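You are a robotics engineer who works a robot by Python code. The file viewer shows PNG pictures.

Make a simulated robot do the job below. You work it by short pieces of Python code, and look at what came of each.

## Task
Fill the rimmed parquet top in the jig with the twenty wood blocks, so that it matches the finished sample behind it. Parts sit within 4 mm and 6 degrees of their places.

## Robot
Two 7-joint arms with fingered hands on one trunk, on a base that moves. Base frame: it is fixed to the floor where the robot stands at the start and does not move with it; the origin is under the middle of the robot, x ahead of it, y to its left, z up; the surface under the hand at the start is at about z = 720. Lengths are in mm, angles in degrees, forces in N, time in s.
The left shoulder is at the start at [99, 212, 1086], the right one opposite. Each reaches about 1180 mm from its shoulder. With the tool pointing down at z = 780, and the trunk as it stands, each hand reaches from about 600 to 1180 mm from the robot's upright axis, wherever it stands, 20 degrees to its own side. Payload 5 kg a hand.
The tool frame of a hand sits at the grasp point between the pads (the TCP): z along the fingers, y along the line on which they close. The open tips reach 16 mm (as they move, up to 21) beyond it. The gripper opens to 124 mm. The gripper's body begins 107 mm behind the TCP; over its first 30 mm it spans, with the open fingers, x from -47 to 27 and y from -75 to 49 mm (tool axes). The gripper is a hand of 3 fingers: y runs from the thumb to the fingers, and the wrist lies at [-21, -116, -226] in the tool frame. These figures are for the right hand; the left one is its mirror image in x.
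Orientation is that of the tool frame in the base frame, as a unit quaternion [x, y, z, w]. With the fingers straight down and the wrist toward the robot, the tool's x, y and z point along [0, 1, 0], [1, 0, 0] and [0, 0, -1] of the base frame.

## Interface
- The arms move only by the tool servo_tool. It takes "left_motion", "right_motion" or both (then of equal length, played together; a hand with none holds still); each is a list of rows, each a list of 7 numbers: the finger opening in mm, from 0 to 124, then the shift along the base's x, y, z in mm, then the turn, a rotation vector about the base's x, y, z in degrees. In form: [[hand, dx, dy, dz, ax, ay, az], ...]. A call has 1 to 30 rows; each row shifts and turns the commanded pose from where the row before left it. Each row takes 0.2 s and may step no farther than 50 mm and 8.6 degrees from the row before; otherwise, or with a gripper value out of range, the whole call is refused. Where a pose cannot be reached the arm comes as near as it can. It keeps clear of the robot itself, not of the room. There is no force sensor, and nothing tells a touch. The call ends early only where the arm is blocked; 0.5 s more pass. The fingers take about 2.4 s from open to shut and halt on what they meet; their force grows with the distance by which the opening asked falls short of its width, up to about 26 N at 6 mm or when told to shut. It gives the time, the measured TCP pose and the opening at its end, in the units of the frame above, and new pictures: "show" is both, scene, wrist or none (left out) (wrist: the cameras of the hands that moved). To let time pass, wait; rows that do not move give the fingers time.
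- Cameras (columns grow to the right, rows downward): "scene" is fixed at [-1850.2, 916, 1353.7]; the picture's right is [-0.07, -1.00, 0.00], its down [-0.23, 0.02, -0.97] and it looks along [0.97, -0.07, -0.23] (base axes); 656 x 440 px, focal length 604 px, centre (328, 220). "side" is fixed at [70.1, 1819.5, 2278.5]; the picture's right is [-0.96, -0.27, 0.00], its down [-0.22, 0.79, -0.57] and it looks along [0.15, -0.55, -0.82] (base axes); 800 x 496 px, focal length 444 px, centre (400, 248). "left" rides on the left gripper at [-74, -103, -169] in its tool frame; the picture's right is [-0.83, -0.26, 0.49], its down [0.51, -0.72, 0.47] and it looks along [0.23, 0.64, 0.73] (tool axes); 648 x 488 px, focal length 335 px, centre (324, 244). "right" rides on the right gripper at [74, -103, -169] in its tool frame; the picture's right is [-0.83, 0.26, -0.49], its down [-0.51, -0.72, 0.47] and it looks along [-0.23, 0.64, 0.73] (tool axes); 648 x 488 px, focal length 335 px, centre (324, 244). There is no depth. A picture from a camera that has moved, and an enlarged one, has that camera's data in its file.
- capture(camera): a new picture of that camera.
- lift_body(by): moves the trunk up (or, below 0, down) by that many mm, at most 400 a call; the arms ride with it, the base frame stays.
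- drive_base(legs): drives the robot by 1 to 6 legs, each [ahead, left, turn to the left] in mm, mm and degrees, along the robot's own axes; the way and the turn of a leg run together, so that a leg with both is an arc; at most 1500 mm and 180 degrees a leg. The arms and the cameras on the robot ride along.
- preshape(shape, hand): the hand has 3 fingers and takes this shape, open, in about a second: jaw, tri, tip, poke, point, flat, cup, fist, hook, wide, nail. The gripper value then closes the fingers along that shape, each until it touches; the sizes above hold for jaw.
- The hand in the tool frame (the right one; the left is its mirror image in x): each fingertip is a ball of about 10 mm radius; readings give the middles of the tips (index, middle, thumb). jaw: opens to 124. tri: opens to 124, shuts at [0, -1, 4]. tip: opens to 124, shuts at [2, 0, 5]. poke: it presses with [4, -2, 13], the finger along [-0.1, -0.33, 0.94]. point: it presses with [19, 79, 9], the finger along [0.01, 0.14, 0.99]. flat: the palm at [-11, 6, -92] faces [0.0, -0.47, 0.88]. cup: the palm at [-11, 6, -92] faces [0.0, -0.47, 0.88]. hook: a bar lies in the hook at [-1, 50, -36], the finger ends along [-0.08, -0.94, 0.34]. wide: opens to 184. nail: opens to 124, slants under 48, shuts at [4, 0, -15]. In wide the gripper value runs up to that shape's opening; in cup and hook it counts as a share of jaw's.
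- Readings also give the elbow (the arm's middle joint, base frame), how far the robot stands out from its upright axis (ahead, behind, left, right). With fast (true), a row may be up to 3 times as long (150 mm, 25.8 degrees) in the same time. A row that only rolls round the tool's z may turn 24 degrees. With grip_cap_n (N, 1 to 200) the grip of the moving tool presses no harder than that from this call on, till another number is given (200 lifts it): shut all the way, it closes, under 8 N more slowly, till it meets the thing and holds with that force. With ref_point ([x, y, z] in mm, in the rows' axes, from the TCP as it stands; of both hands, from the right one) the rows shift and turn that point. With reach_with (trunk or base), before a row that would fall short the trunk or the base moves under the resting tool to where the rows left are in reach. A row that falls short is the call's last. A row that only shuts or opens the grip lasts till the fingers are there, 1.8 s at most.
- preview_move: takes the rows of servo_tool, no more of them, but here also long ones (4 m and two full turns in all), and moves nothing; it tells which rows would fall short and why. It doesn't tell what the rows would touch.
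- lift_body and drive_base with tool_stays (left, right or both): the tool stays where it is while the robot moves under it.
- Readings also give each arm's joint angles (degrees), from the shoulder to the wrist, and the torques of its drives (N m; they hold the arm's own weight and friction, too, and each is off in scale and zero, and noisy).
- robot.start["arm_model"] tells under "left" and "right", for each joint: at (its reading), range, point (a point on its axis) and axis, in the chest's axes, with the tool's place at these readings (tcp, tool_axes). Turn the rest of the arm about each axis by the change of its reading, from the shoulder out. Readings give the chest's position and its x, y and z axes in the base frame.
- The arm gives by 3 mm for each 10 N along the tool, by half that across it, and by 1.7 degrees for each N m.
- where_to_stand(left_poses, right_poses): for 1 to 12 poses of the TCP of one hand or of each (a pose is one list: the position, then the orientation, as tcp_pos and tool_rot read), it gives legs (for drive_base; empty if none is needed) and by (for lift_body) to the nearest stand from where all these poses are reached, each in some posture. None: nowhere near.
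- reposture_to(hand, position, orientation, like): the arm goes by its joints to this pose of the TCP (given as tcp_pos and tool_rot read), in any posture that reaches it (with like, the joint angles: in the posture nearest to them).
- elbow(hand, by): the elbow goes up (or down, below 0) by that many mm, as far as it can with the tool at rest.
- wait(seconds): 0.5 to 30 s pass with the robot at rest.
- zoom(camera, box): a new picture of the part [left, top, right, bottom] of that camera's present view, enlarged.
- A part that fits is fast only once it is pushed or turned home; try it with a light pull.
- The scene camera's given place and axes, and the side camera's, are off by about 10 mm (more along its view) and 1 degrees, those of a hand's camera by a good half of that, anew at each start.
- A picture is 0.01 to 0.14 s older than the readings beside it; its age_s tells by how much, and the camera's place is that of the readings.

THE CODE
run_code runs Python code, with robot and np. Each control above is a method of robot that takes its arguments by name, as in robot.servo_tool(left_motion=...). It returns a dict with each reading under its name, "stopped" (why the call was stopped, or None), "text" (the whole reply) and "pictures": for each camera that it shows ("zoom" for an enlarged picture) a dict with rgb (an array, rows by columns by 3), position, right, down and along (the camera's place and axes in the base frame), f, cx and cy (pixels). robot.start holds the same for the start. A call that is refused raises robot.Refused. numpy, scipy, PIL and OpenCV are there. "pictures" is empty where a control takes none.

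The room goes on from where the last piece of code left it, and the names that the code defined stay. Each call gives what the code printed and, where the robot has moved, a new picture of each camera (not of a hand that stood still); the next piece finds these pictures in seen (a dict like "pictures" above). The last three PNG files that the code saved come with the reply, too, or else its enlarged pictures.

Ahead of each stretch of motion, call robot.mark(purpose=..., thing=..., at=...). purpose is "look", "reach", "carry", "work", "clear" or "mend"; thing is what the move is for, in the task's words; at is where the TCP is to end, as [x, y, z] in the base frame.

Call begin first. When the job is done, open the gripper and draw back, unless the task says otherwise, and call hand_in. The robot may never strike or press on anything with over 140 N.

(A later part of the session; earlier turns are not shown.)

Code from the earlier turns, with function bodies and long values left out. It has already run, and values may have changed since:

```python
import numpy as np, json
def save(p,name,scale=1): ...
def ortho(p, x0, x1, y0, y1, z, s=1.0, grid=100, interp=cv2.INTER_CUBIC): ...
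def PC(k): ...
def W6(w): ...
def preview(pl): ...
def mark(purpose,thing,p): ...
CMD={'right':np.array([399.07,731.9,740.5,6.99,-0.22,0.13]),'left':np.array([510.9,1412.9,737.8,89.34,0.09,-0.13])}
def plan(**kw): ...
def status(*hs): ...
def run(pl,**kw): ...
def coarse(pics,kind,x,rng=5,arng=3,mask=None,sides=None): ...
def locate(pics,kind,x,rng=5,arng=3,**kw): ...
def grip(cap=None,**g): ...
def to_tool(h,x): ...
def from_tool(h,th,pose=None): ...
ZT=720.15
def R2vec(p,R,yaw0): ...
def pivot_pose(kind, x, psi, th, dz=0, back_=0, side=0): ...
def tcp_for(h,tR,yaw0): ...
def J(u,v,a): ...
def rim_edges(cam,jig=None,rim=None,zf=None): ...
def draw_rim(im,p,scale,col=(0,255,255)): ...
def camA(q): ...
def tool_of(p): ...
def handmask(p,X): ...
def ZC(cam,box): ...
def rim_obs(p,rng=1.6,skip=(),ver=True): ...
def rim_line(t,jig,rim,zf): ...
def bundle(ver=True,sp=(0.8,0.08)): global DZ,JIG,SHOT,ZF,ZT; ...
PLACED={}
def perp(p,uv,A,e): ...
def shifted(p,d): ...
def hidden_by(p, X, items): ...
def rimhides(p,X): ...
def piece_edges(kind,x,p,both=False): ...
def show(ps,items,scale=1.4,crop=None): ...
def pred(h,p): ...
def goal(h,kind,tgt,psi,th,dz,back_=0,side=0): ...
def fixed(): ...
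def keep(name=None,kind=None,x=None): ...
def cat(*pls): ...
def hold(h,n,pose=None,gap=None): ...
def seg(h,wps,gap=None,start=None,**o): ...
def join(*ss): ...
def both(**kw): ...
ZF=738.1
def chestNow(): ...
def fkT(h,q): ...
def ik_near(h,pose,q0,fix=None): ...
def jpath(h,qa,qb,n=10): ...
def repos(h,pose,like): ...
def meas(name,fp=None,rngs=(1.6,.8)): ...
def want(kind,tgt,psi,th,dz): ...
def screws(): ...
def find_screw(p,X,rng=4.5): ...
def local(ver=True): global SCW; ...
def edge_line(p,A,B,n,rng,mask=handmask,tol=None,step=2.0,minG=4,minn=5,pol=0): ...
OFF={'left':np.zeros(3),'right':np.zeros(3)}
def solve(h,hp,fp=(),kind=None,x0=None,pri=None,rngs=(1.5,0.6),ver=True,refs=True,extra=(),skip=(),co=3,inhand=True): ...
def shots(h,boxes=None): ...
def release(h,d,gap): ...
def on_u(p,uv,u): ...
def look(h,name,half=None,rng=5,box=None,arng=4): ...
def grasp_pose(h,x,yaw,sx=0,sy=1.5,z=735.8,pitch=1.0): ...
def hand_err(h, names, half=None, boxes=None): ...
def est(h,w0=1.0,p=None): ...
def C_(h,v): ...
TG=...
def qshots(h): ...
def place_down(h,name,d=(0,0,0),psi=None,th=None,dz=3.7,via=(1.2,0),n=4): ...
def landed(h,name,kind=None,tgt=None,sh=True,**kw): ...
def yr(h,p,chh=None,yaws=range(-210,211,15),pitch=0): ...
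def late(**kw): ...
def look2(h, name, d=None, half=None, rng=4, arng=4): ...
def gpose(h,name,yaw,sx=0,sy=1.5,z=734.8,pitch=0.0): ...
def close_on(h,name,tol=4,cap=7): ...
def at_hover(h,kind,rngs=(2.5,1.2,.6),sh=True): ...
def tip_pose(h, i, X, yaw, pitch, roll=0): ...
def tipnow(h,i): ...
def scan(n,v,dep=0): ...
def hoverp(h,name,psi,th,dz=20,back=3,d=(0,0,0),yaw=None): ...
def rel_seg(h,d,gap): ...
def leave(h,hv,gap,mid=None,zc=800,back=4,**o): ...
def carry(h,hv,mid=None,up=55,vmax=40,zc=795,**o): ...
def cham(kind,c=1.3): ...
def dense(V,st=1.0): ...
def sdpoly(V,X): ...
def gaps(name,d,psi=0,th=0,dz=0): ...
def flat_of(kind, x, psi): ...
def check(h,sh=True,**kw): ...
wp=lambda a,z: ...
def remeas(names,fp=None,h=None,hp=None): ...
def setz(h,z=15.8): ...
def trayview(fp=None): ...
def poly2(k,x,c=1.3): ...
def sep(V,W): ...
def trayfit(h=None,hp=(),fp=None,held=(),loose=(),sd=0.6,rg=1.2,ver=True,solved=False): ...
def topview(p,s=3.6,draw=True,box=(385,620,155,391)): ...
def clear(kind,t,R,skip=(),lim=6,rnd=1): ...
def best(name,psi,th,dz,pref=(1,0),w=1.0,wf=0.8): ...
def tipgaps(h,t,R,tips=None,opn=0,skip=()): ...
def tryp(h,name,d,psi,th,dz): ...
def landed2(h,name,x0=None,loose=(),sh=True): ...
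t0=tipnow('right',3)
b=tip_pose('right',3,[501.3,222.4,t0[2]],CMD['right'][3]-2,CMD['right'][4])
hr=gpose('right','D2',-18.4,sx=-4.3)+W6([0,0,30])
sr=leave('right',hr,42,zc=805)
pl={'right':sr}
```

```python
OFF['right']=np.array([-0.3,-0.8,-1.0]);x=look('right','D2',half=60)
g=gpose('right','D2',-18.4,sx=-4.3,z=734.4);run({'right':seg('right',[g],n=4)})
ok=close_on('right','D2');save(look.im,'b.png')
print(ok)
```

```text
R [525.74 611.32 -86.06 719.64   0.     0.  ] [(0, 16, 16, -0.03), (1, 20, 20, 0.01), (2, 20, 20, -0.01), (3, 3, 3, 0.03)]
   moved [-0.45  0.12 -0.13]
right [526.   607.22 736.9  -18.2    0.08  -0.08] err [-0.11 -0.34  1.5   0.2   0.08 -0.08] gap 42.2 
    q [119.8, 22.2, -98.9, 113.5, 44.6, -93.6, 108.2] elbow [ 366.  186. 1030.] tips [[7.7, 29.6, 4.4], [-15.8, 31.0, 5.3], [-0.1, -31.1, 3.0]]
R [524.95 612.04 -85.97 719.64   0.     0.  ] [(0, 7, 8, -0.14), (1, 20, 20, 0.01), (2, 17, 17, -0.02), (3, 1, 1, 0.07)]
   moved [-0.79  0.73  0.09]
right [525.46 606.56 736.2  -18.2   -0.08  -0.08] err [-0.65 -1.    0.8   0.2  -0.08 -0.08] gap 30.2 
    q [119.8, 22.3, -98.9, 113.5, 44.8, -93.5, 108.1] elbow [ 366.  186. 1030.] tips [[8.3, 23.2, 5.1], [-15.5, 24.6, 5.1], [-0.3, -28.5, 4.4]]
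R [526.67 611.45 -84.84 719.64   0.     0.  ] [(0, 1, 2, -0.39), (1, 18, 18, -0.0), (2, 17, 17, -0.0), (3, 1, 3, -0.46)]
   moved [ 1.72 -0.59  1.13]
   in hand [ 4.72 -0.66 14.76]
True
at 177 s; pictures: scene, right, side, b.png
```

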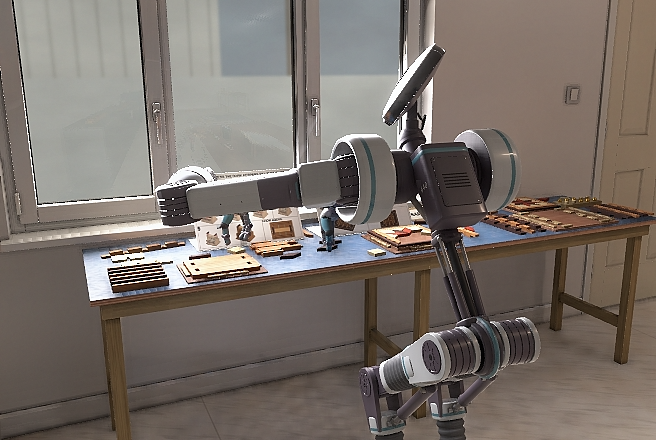

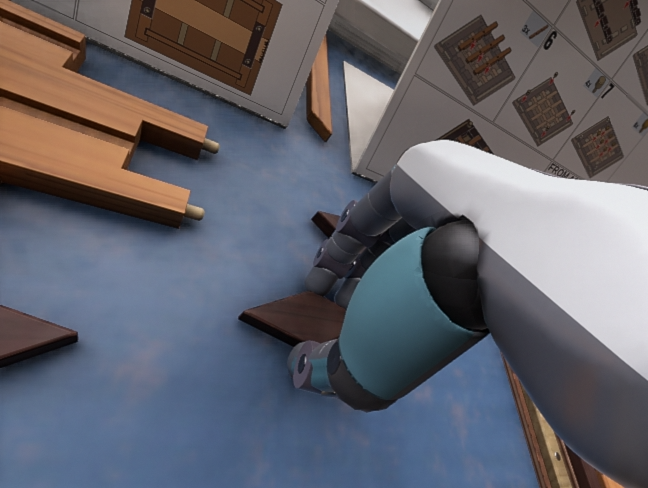

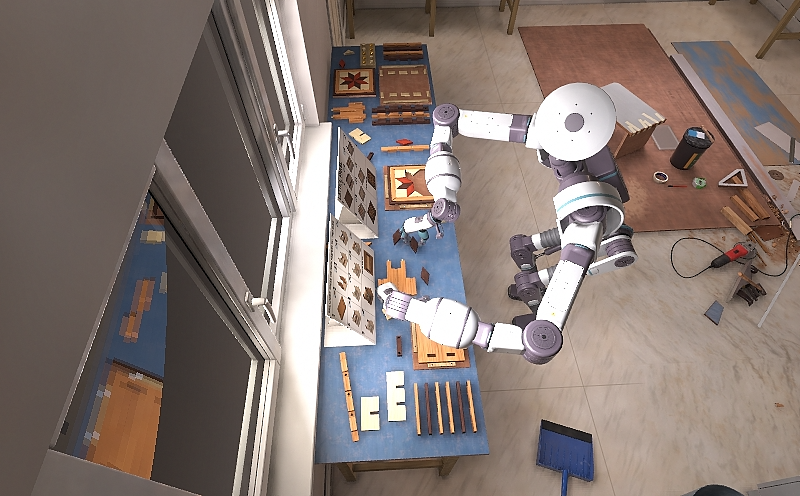

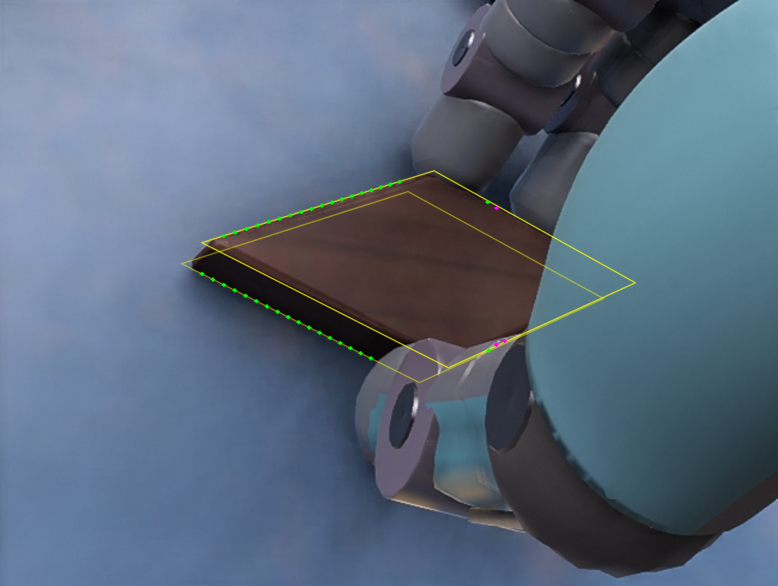

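```python
setz('right',15.9)
hr=hoverp('right','R6',0,10,dz=19,back=2,d=(0.2,-0.2,0))
pl={'right':carry('right',hr)}
mark('carry','dark rhombus block',hr);run(pl)
x=at_hover('right','R')
dR6=best('R6',0,10,5.6,pref=(0.8,0));tryp('right','R6',dR6,0,10,5.6);tryp('right','R6',dR6,0,8.5,6.6)
```

```text
right [516.58 223.69 775.3   -1.09   9.85   0.52] err [-0.04 -2.53 -0.9  -0.09 -0.15  0.34] gap 29.7 
    q [123.7, 74.4, -102.5, 125.9, 36.7, -52.7, 69.3] elbow [  52.  -96. 1072.] tips [[9.4, 22.8, 4.7], [-15.5, 24.6, 5.1], [-0.3, -28.5, 4.4]]
piece [516.17 230.08 -67.53 758.86   9.08  -3.92] sd [0.16 0.15 0.17 0.14 0.81 0.28]
   0.ot2 1.ot Q45.0 T0.0 R0.2:-1.1/-0.5 R0.3:-1.1/-1.0 T90.1 T90.2:-0.3/-0.2 left strip.0 back strip.0:-0.2/-0.1 R1.1:-0.2/-0.2 3.ot:0.2/0.3 right strip.0:-0.5/-0.3 right strip.2:0.7/0.8 T270.2:0.6/0.8 T0.0 R0.2:0.5/0.4 R7.3:0.3/0.3 T90.1 R1.1:-0.2/-0.2 right.1 right.2 right.1 right.2 side.0 side.1:0.6/0.2 side.2:1.1/-0.0 side.3 scene.0:-0.5/0.4 scene.1 scene.2:0.1/-0.3 scene.3:0.2/1.5
   tcp-cmd [ 0.23 -1.12 -2.13  0.01 -0.25  0.31]
   in hand [ 4.85 -1.27 15.08]
R6 d [ 0.3 -0.5  0.2] tilted {'R0': 3.6, 'Q315': 3.3, 'right strip': 2.4, 'R7': 1.0, 'T270': 1.2} flat {'R0': 3.6, 'Q315': 2.1, 'right strip': 1.8, 'R7': 1.0, 'T270': 1.8}
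[ 0.33 -0.46  0.22] 10 5.6 tilt {'R0': 3.6, 'Q315': 3.3, 'right strip': 2.4, 'R7': 1.0, 'T270': 1.2} flat {'R0': 3.6, 'Q315': 2.1, 'right strip': 1.8, 'R7': 1.0, 'T270': 1.8} 
      tips {'index': (0.3, 'Q315'), 'middle': (0.4, 'Q315'), 'thumb': (0.2, 'T270')} 
      open {'index': (1.2, 'Q315'), 'middle': (1.3, 'Q315'), 'thumb': (0.9, 'floor')}
[ 0.33 -0.46  0.22] 8.5 6.6 tilt {'R0': 3.6, 'Q315': 3.2, 'right strip': 2.5, 'R7': 1.0, 'T270': 1.4} flat {'R0': 3.6, 'Q315': 2.1, 'right strip': 1.8, 'R7': 1.0, 'T270': 1.8} 
      tips {'index': (0.2, 'Q315'), 'middle': (0.2, 'Q315'), 'thumb': (0.5, 'T270')} 
      open {'index': (0.9, 'Q315'), 'middle': (0.9, 'Q315'), 'thumb': (2.4, 'floor')}
at 180 s; pictures: scene, right, side, a.png
```

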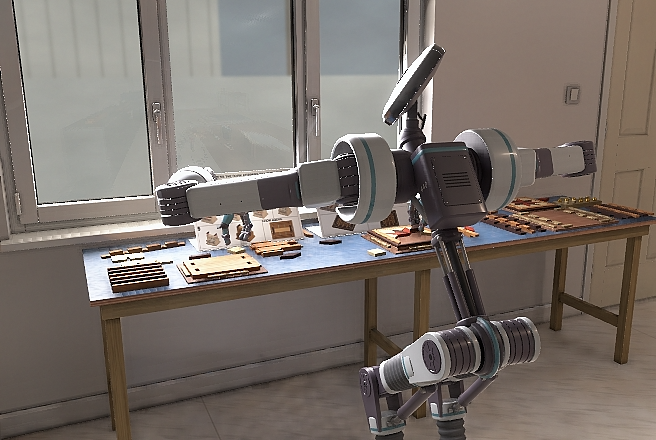

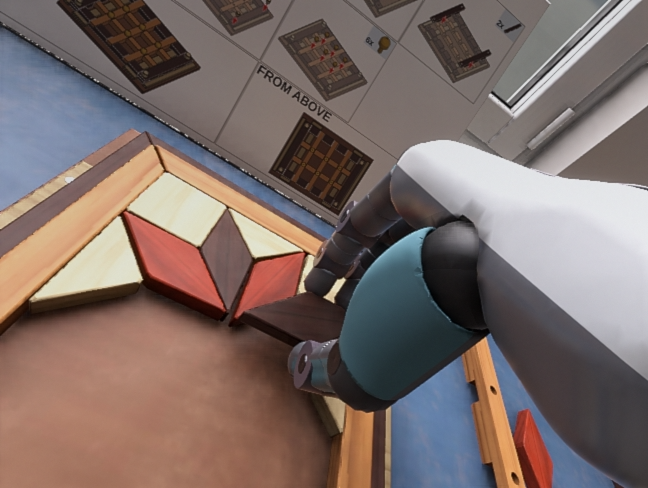

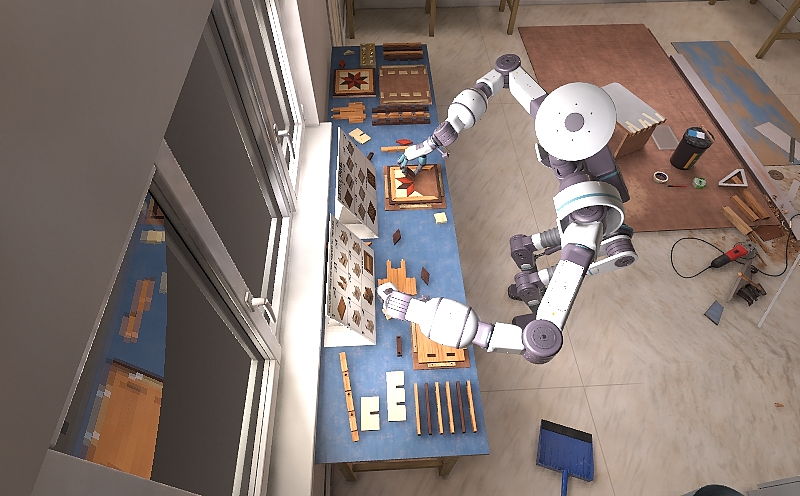

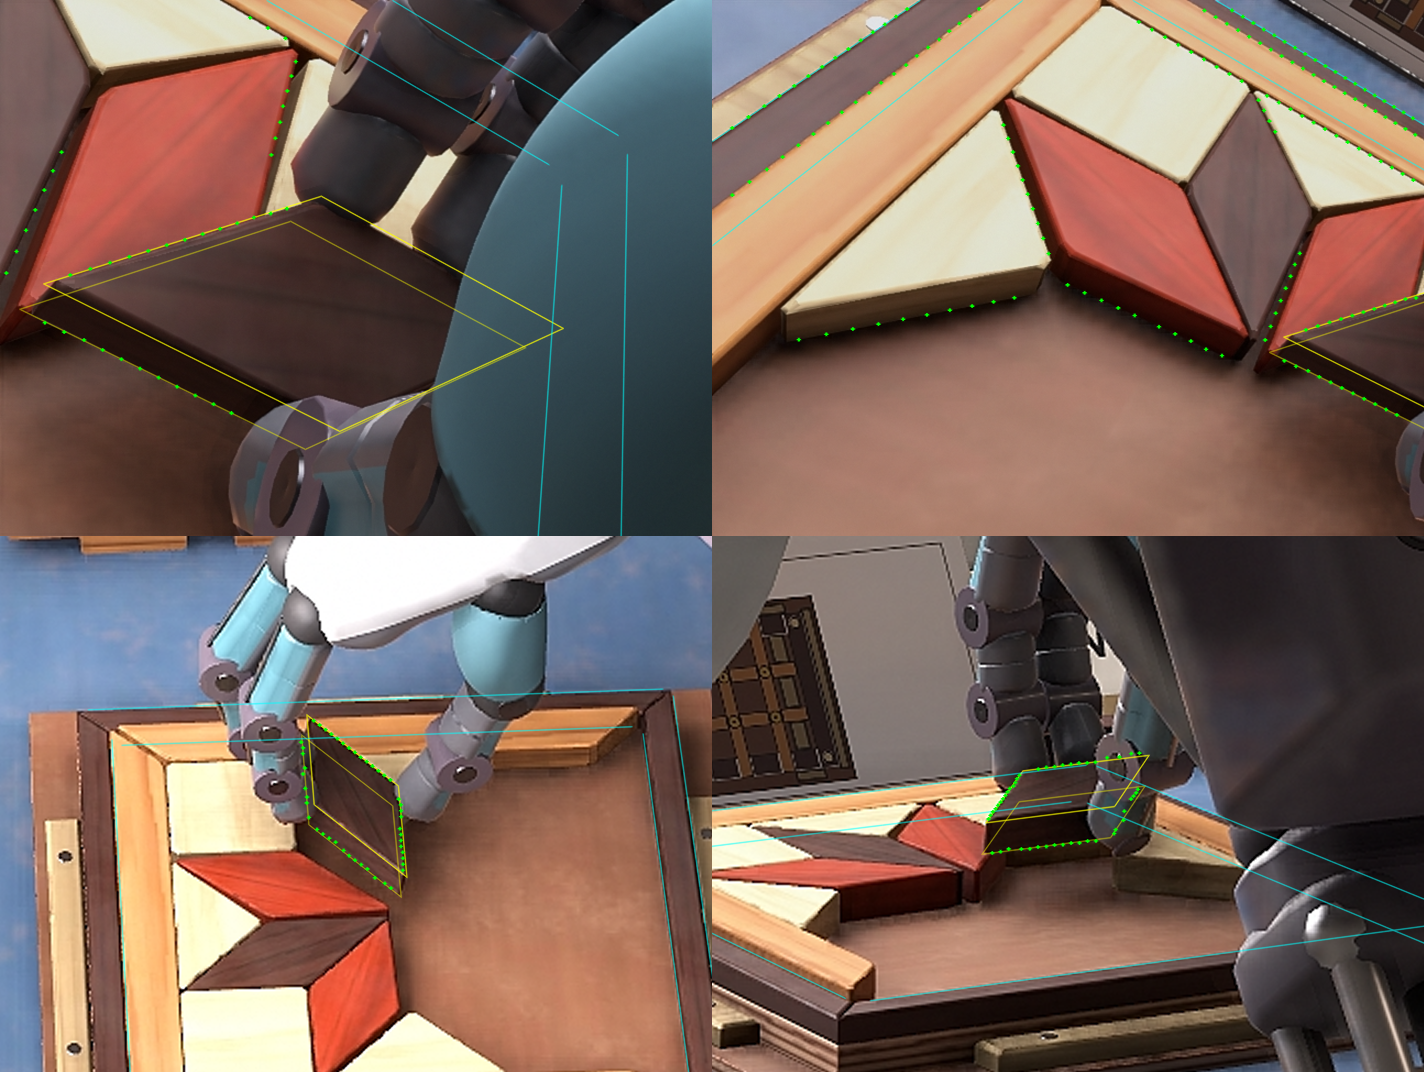

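```python
PLACED['right strip']=('S',np.array([502.4,176.0,270.1,ZF,0,0]));PLACED['T270']=('T',np.array([501.7,204.1,270.0,ZF,0,0]))
s=place_down('right','R6',(0.4,-0.8,0.2),psi=0,th=10,dz=5.9,via=(0.3,0),n=4)
mark('carry','dark rhombus block',s[0][-1]);run({'right':s})
x,e=check('right');print(tipgaps('right',*solve.tool))
```

```text
right [521.17 225.08 764.    -0.58  10.18   0.42] err [ 2.09 -0.61  0.48  0.13  0.08  0.14] gap 29.7 
    q [123.3, 73.9, -104.0, 125.1, 34.6, -51.3, 70.3] elbow [  58.  -98. 1070.] tips [[9.4, 22.8, 4.7], [-15.5, 24.6, 5.1], [-0.3, -28.5, 4.4]]
piece [519.04 229.69 -67.2  746.68   9.44  -4.51] sd [0.14 0.13 0.17 0.11 0.55 0.28]
   0.ot2 1.ot Q45.0 T0.0 R0.2:0.3/0.1 R0.3 T90.1 T90.2:-0.4/-0.3 left strip.0 back strip.0:-0.3/-0.2 R1.1 3.ot right strip.0 right strip.2:0.2/0.3 T270.2:0.7/0.7 R0.2:0.4/0.3 R7.3:0.3/-0.1 right.1 right.2 right.1 right.2 side.0:0.1/-0.2 side.1 side.2:0.8/0.2 side.3 scene.0 scene.1 scene.2 scene.3:0.3/0.6
   tcp-cmd [ 0.67 -1.07 -1.18  0.23 -0.06  0.02]
   off [0.42 0.13 0.02 0.5 ]
   gaps now {'R0': 3.9, 'R7': 0.7, 'T270': 2.1}  flat [521.5 229.6 -67.2] {'R0': 3.9, 'Q315': 1.4, 'right strip': 2.1, 'R7': 0.7, 'T270': 2.6}
{'index': (1.7, 'Q315'), 'middle': (1.8, 'Q315'), 'thumb': (0.2, 'T270')}
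at 182 s; pictures: scene, right, side, a.png
```

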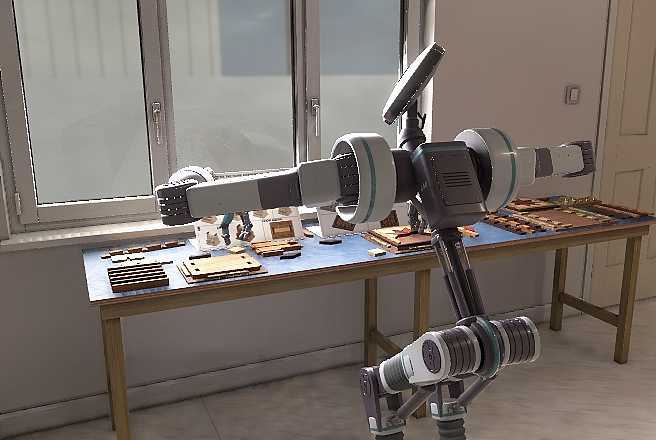

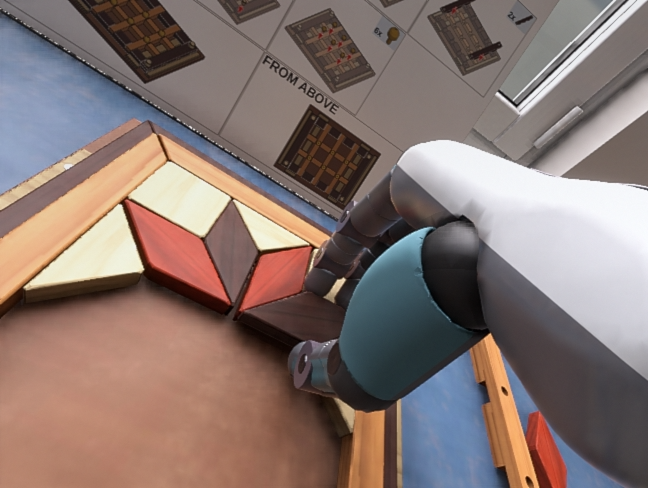

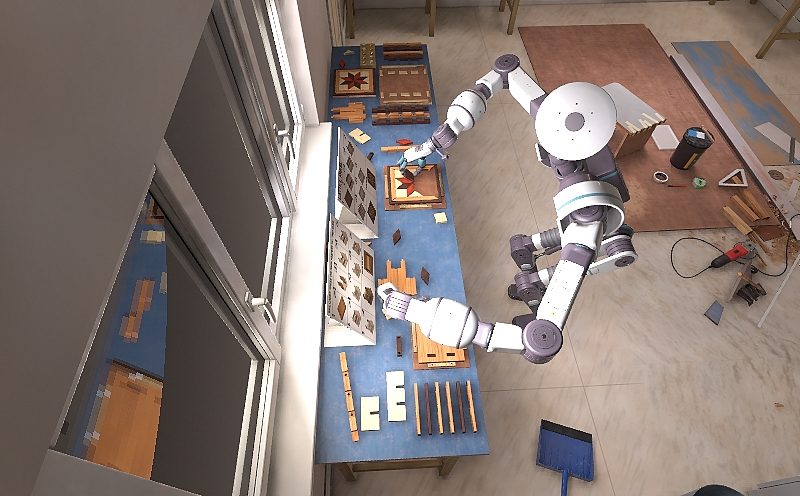

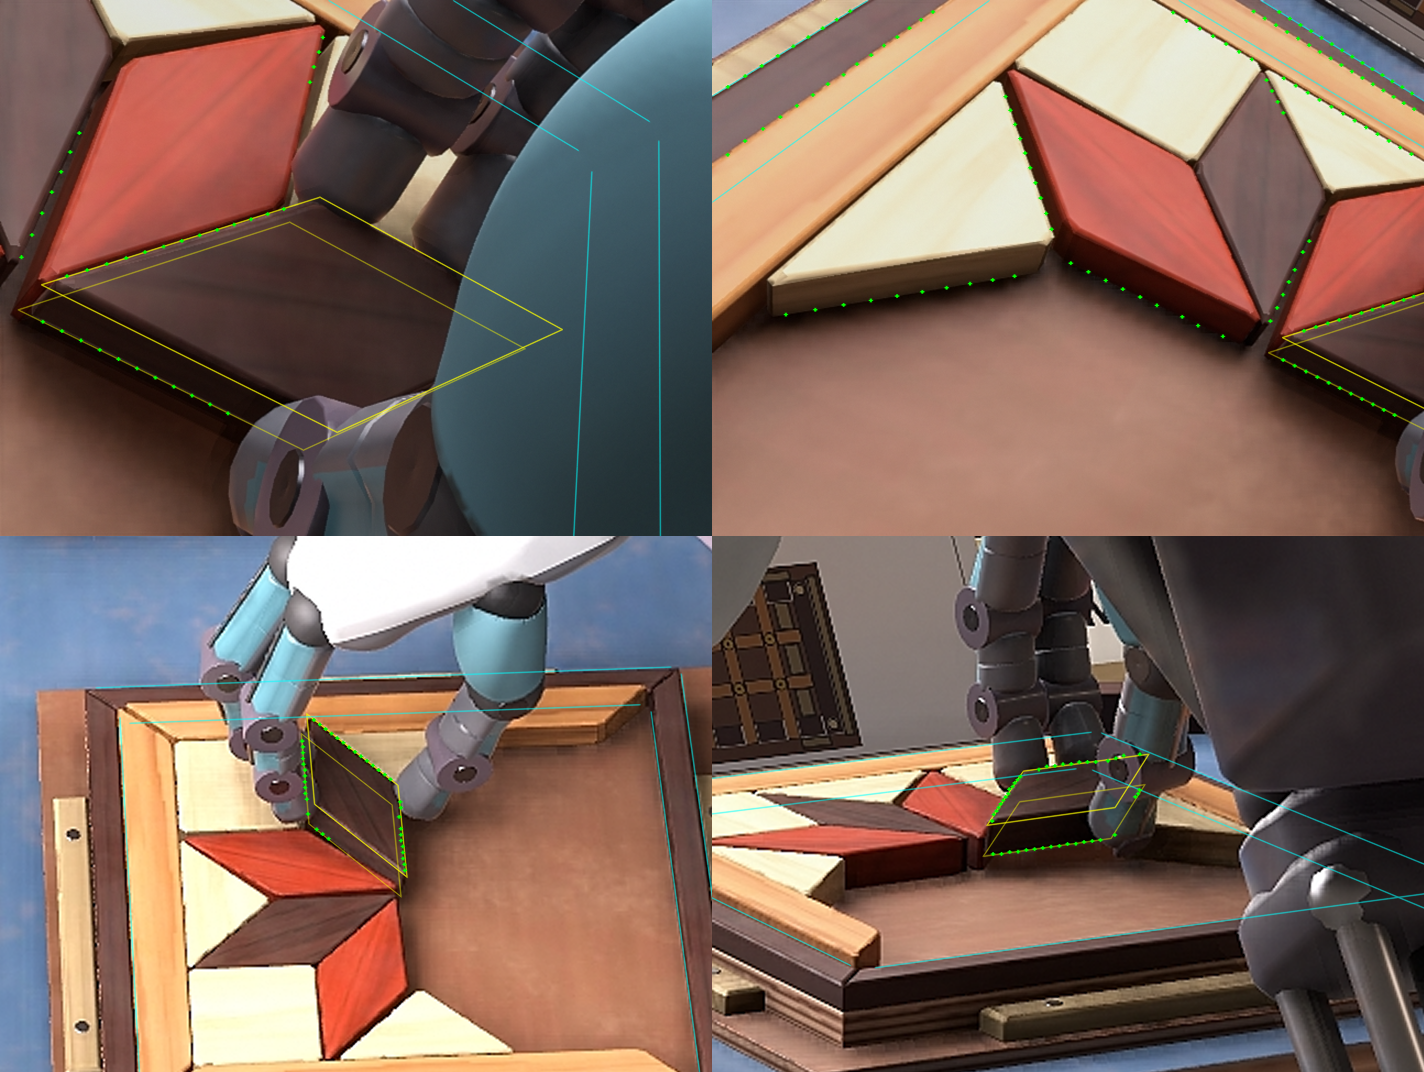

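```python
release('right',[0,0,0],40)
y=landed2('right','R6',x0=np.array([521.3,229.6,-67.2]),loose=['T270'])
save(np.hstack([topview(trayfit.ps[0]),topview(trayfit.ps[-2])]),'b.png')
```

```text
right [521.24 224.96 764.3   -0.66  10.24   0.33] err [ 2.15 -0.74  0.78  0.04  0.14  0.06] gap 37.9 
    q [123.3, 73.9, -104.0, 125.1, 34.6, -51.3, 70.3] elbow [  58.  -98. 1070.] tips [[8.7, 29.0, 5.6], [-16.1, 28.8, 5.0], [0.4, -31.1, 3.9]]
piece [520.78 231.11 -66.57 737.99   1.9   -1.3 ] sd [0.18 0.16 0.28 0.2  0.84 0.41]
   0.ot2 1.ot Q45.0 T0.0:-0.4/-0.1 R0.3 T90.1 T90.2:-0.4/-0.2 left strip.0 back strip.0:-0.4/-0.2 R1.1 3.ot right strip.0 right strip.2:0.2/0.4 R0.2:-0.5/0.1 R7.3:0.5/0.4 right.1 right.2:-0.3/-0.7 right.0 right.0:0.1/-0.2 right.1 right.2:0.2/-0.2 right.2 side.0:-0.9/-0.7 side.2:1.4/0.1 side.3:-0.5/0.1 scene.0 scene.1:0.2/-0.5 scene.2:0.6/0.3
   tcp-cmd [ 1.24 -0.83 -0.99  0.38 -0.1  -0.09]
Q45          off [1.8 1.4 0. ] moved [-0. -0.  0.] 
T0           off [ 1.8  1.9 -0.1] moved [-0. -0.  0.] 
R0           off [0.6 1.5 0.9] moved [0. 0. 0.] 
Q315         off [1.8 0.1 0. ] moved [-0. -0. -0.] 
T90          off [-2.1  1.   0.7] moved [0.1 0.1 0.3] ri1 si1 sc1
left strip   off [0.9 0.5 0. ] moved [ 0. -0. -0.] si1 si2 sc2
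back strip   off [ 0.9 -0.1  0. ] moved [-0. -0.  0.] 
right strip  off [-0.6 -1.  -0. ] moved [ 0.  -0.3 -0. ] ri2 si2
R1           off [ 2.5  2.5 -0. ] moved [ 0.   0.  -1.2] ri1 ri1 si1 sc1
R7           off [1.5 0.7 2.3] moved [0. 0. 0.] 
T270         off [ 0.4 -1.6 -0.4] moved [ 1.6 -0.4 -0.4] ri2 sc2
R6           off [0.1 0.8 0.2] moved [-0.1 -0.  -0.7] ri2 ri2 ri2 si2 sc2
at 183 s; pictures: scene, right, side, a.png, b.png
```

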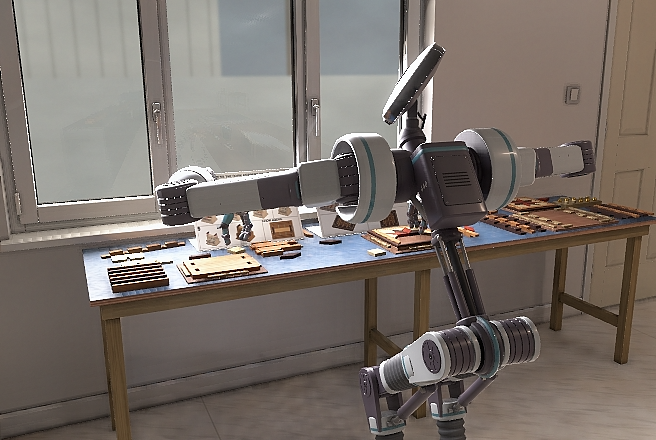

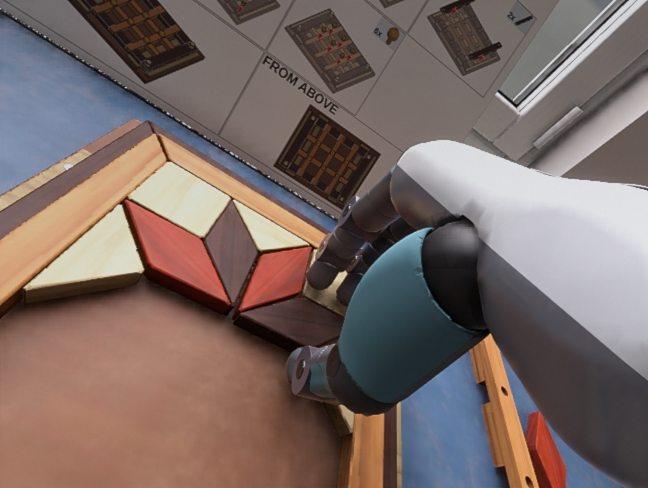

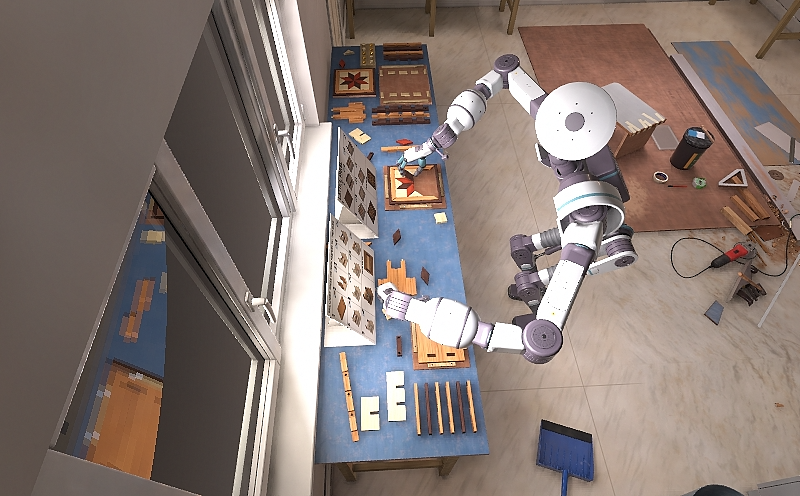

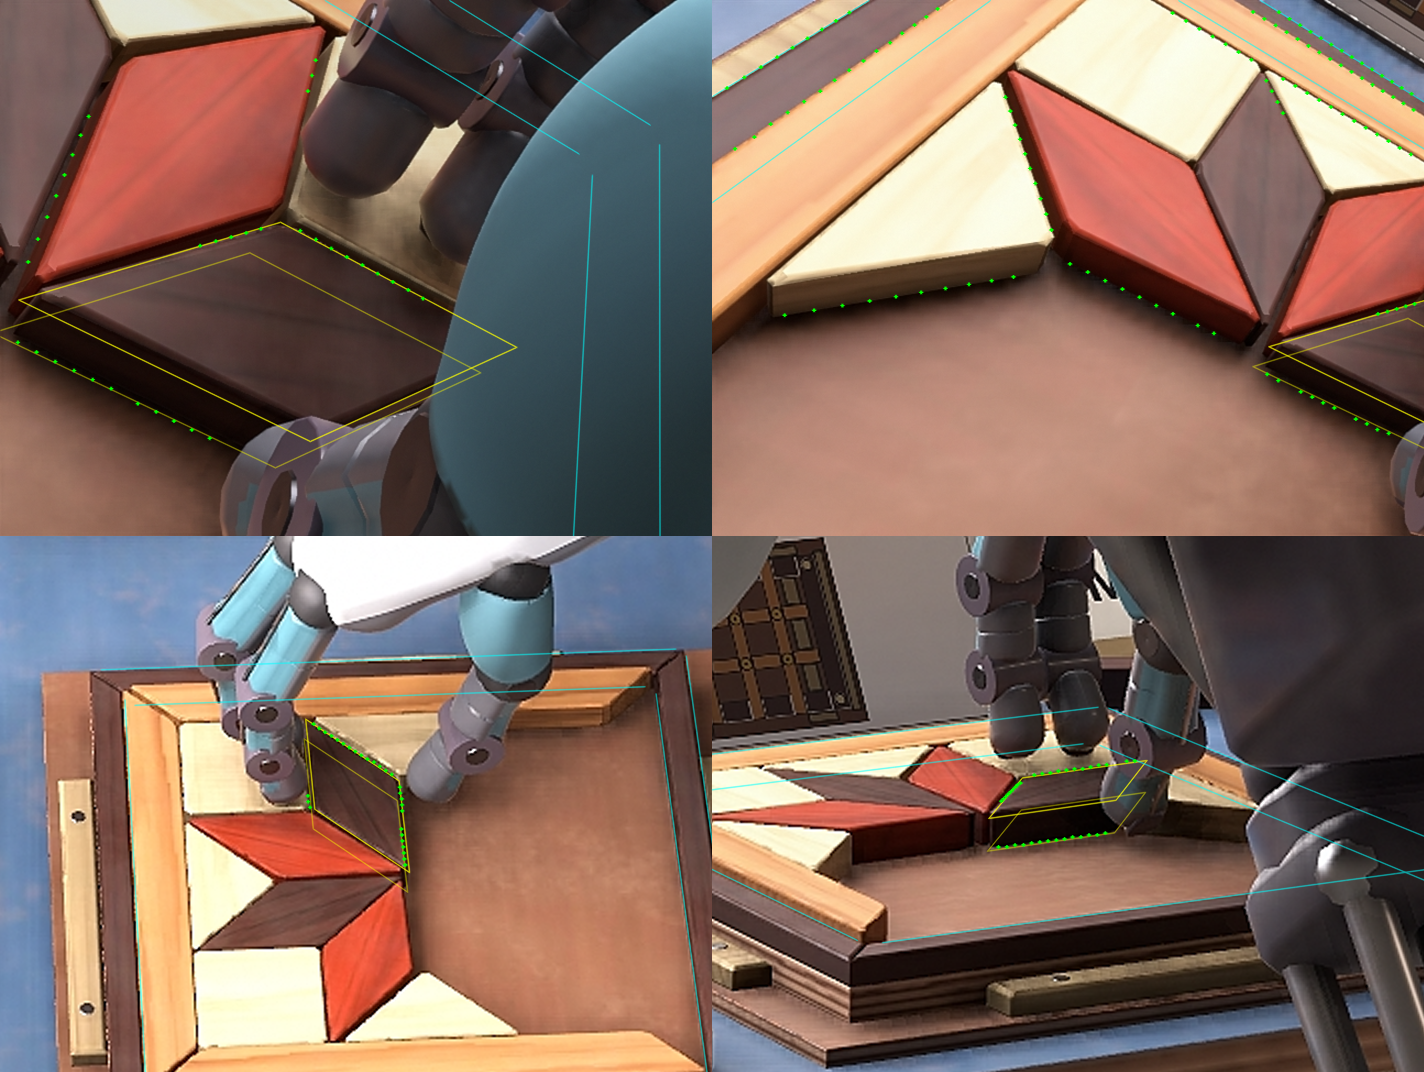

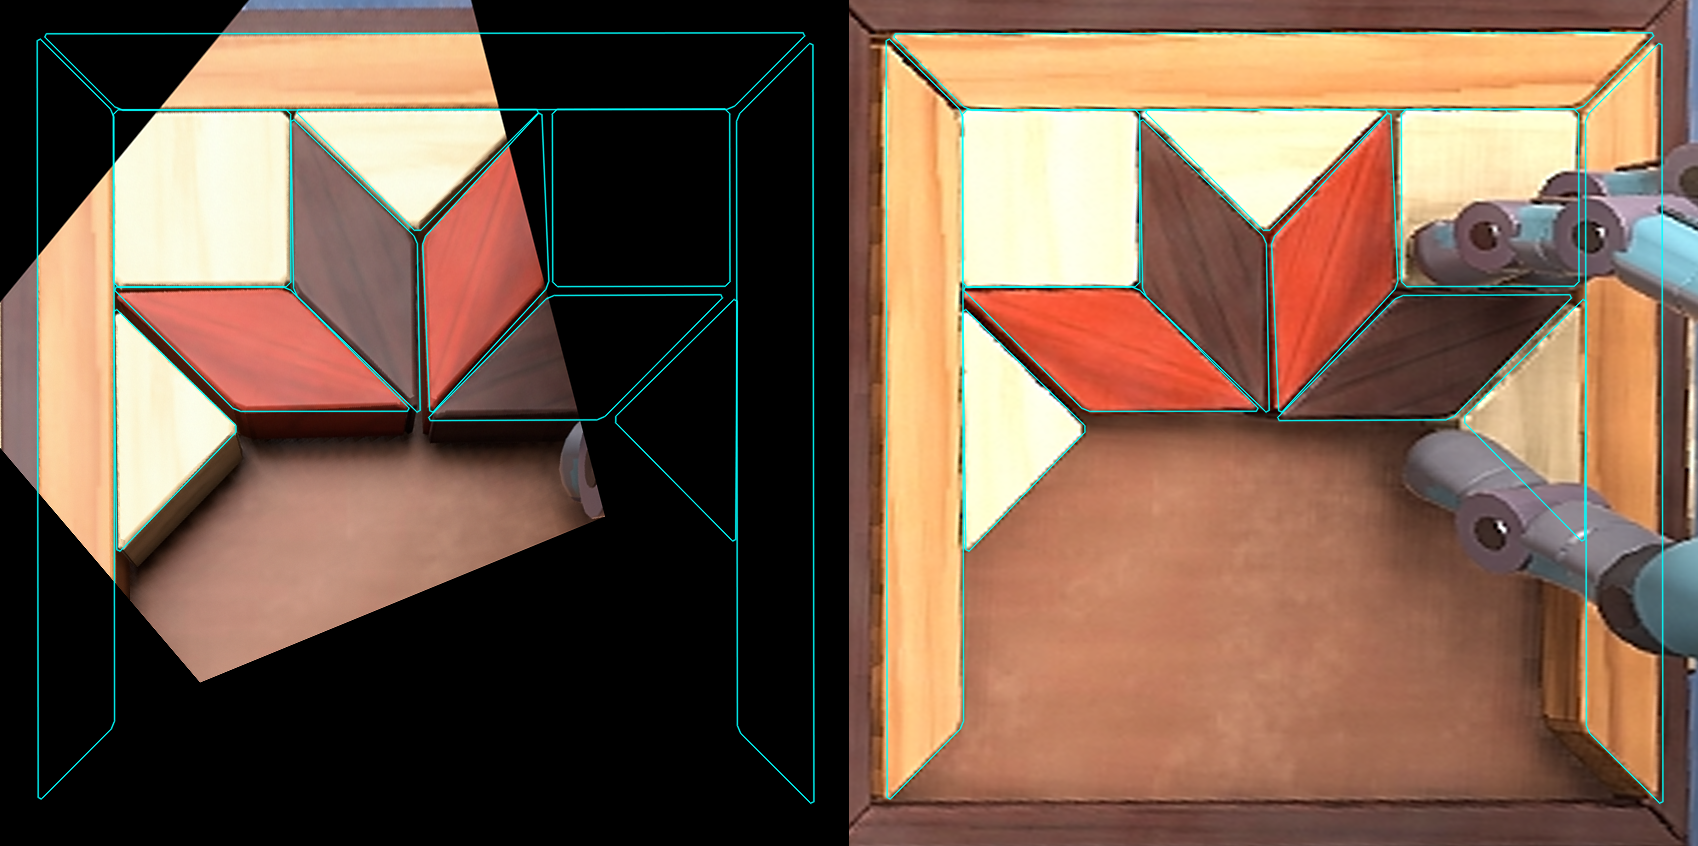

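```python
OFF['right']=np.array([0.3,-1.6,-1.0])
hr=gpose('right','Rr3',58.7,sx=-4.3,sy=0.5)+W6([0,0,32])
sr=leave('right',hr,41,zc=805);pl={'right':sr};preview(pl)
mark('reach','red rhombus block',hr);run(pl)
hp=[ZC('right',[20,0,330,233]),ZC('right',[190,0,430,181])]
solve('right',hp);print(est('right'))
x=look('right','Rr3',half=75,rng=6);save(look.im,'a.png')
p=ZC('right',[160,130,440,341]);p=shifted(p,np.r_[camA(p['raw']).T@(CMD['right'][:3]+OFF['right']-tool_of(p)[0]),0,0,0])
save(np.hstack([ortho(p,460,600,-70,60,z,4.5,10) for z in (ZT,ZT+19)]),'b.png')
```

```text
11 rows: every row is in reach
right fingertips at the last pose, as now bent (base frame): [[512.0, 168.0, 762.0], [536.0, 163.0, 762.0], [507.0, 108.0, 763.0]]
right [531.65 -36.42 767.5   58.63   0.46   0.05] err [ 1.15 -2.62 -0.3  -0.07  0.46  0.05] gap 39.3 
    q [124.5, 73.8, -100.2, 75.8, 128.8, -63.4, -73.1] elbow [  58.  -97. 1080.] tips [[9.0, 30.2, 4.5], [-14.9, 30.4, 5.1], [0.4, -31.1, 3.9]]
   0.ot2 1.ot2:0.4/0.3 2.ib 2.ot T0.1:-0.7/-0.7 Q315.1 left strip.0:-0.2/-0.3 back strip.0 back strip.1:-0.2/-0.3 right strip.2:-0.3/-0.7 right strip.3:-0.3/-0.5 R1.1:-0.3/0.1 R7.0:0.2/-0.1 R7.1:-0.2/-0.4 T270.1 R6.0:-0.3/-0.3 R6.1 R6.2:0.5/0.5 0.ot2 1.ot2:0.4/0.3 T0.1:-0.7/-0.7 Q315.1 left strip.0:-0.3/-0.4 back strip.0 back strip.1:-0.2/-0.3 right strip.1:-0.3/-0.3 right strip.2:-0.4/-0.5 R1.1:-0.3/0.2 R7.0 R7.1:-0.2/-0.4 T270.1 R6.0:-0.3/-0.4 R6.1 R6.2:0.5/0.5 screw:0.5 screw:1.1 screw:1.1 screw:1.0
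   tcp-cmd [ 0.92 -1.1  -2.23 -0.04  0.32  0.16]
[ 0.7  -1.96 -0.95]
R [528.93 -31.23  -8.6  719.64   0.     0.  ] [(0, 16, 16, 0.0), (1, 20, 20, -0.0), (2, 20, 20, -0.0), (3, 6, 6, -0.02)]
   moved [2.07 2.37 0.24]
at 186 s; pictures: scene, right, side, a.png, b.png
```

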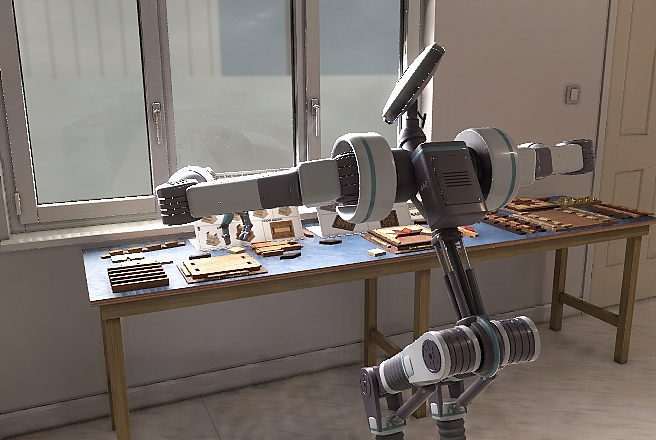

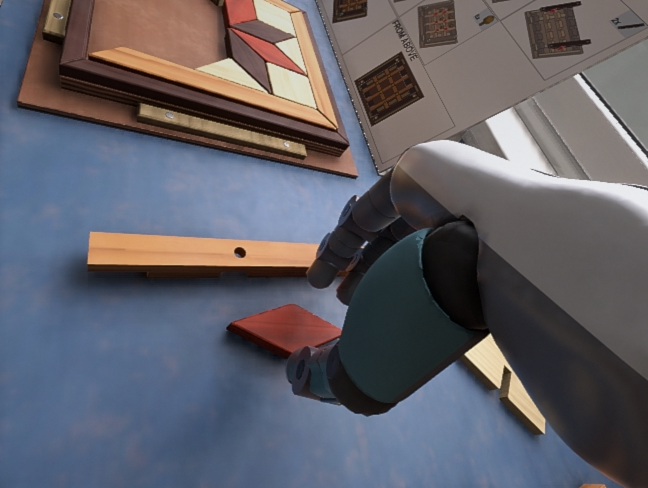

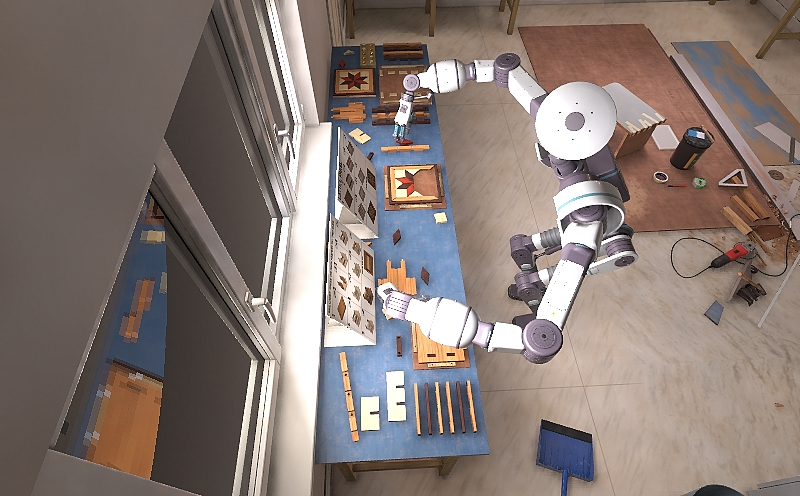

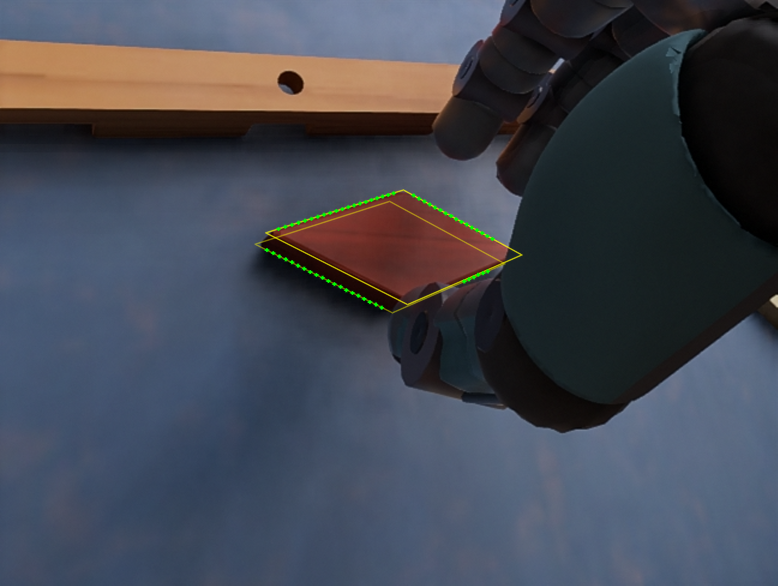

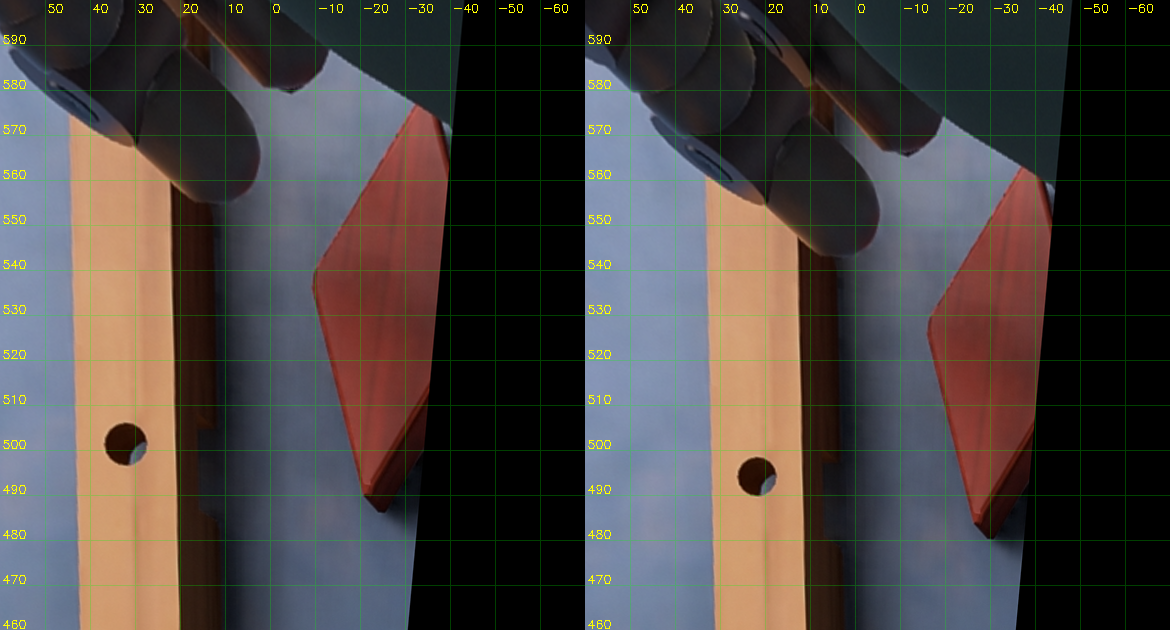

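```python
OFF['right']=np.array([0.8,-1.5,-1.5]);x=look('right','Rr3',half=60)
g=gpose('right','Rr3',58.9,sx=-4.3,sy=-1.2,z=734.4,pitch=-0.2);run({'right':seg('right',[g],n=4)})
ok=close_on('right','Rr3');save(look.im,'b.png');print(ok)
```

```text
R [528.82 -31.02  -8.61 719.64   0.     0.  ] [(0, 16, 16, -0.04), (1, 20, 20, -0.01), (2, 20, 20, -0.04), (3, 6, 6, -0.15)]
   moved [-0.11  0.2  -0.01]
right [531.51 -33.73 737.6   58.63   0.35  -0.08] err [ 0.43 -0.96  1.9  -0.27  0.55 -0.08] gap 39.3 
    q [121.3, 73.1, -99.7, 75.1, 129.5, -61.2, -74.9] elbow [  60.  -91. 1066.] tips [[9.0, 30.2, 4.5], [-14.9, 30.4, 5.1], [0.4, -31.1, 3.9]]
R [529.01 -32.07  -8.66 719.64   0.     0.  ] [(0, 4, 6, -0.22), (1, 20, 20, -0.02), (2, 17, 17, -0.05), (3, 2, 4, -0.29)]
   moved [ 0.19 -1.05 -0.04]
right [531.1  -33.7  737.2   58.63   0.34   0.04] err [ 0.01 -0.93  1.5  -0.27  0.54  0.04] gap 31.5 
    q [121.3, 73.2, -99.8, 75.1, 129.4, -61.1, -74.9] elbow [  60.  -91. 1066.] tips [[8.8, 24.3, 5.0], [-16.3, 24.4, 5.8], [-0.2, -26.7, 3.3]]
R [528.7  -33.57  -7.73 719.64   0.     0.  ] [(0, 2, 2, -0.1), (1, 18, 18, -0.01), (2, 15, 15, -0.02)]
   moved [-0.32 -1.5   0.93]
   in hand [ 3.09 -0.99 14.57]
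True
at 188 s; pictures: scene, right, side, b.png
```

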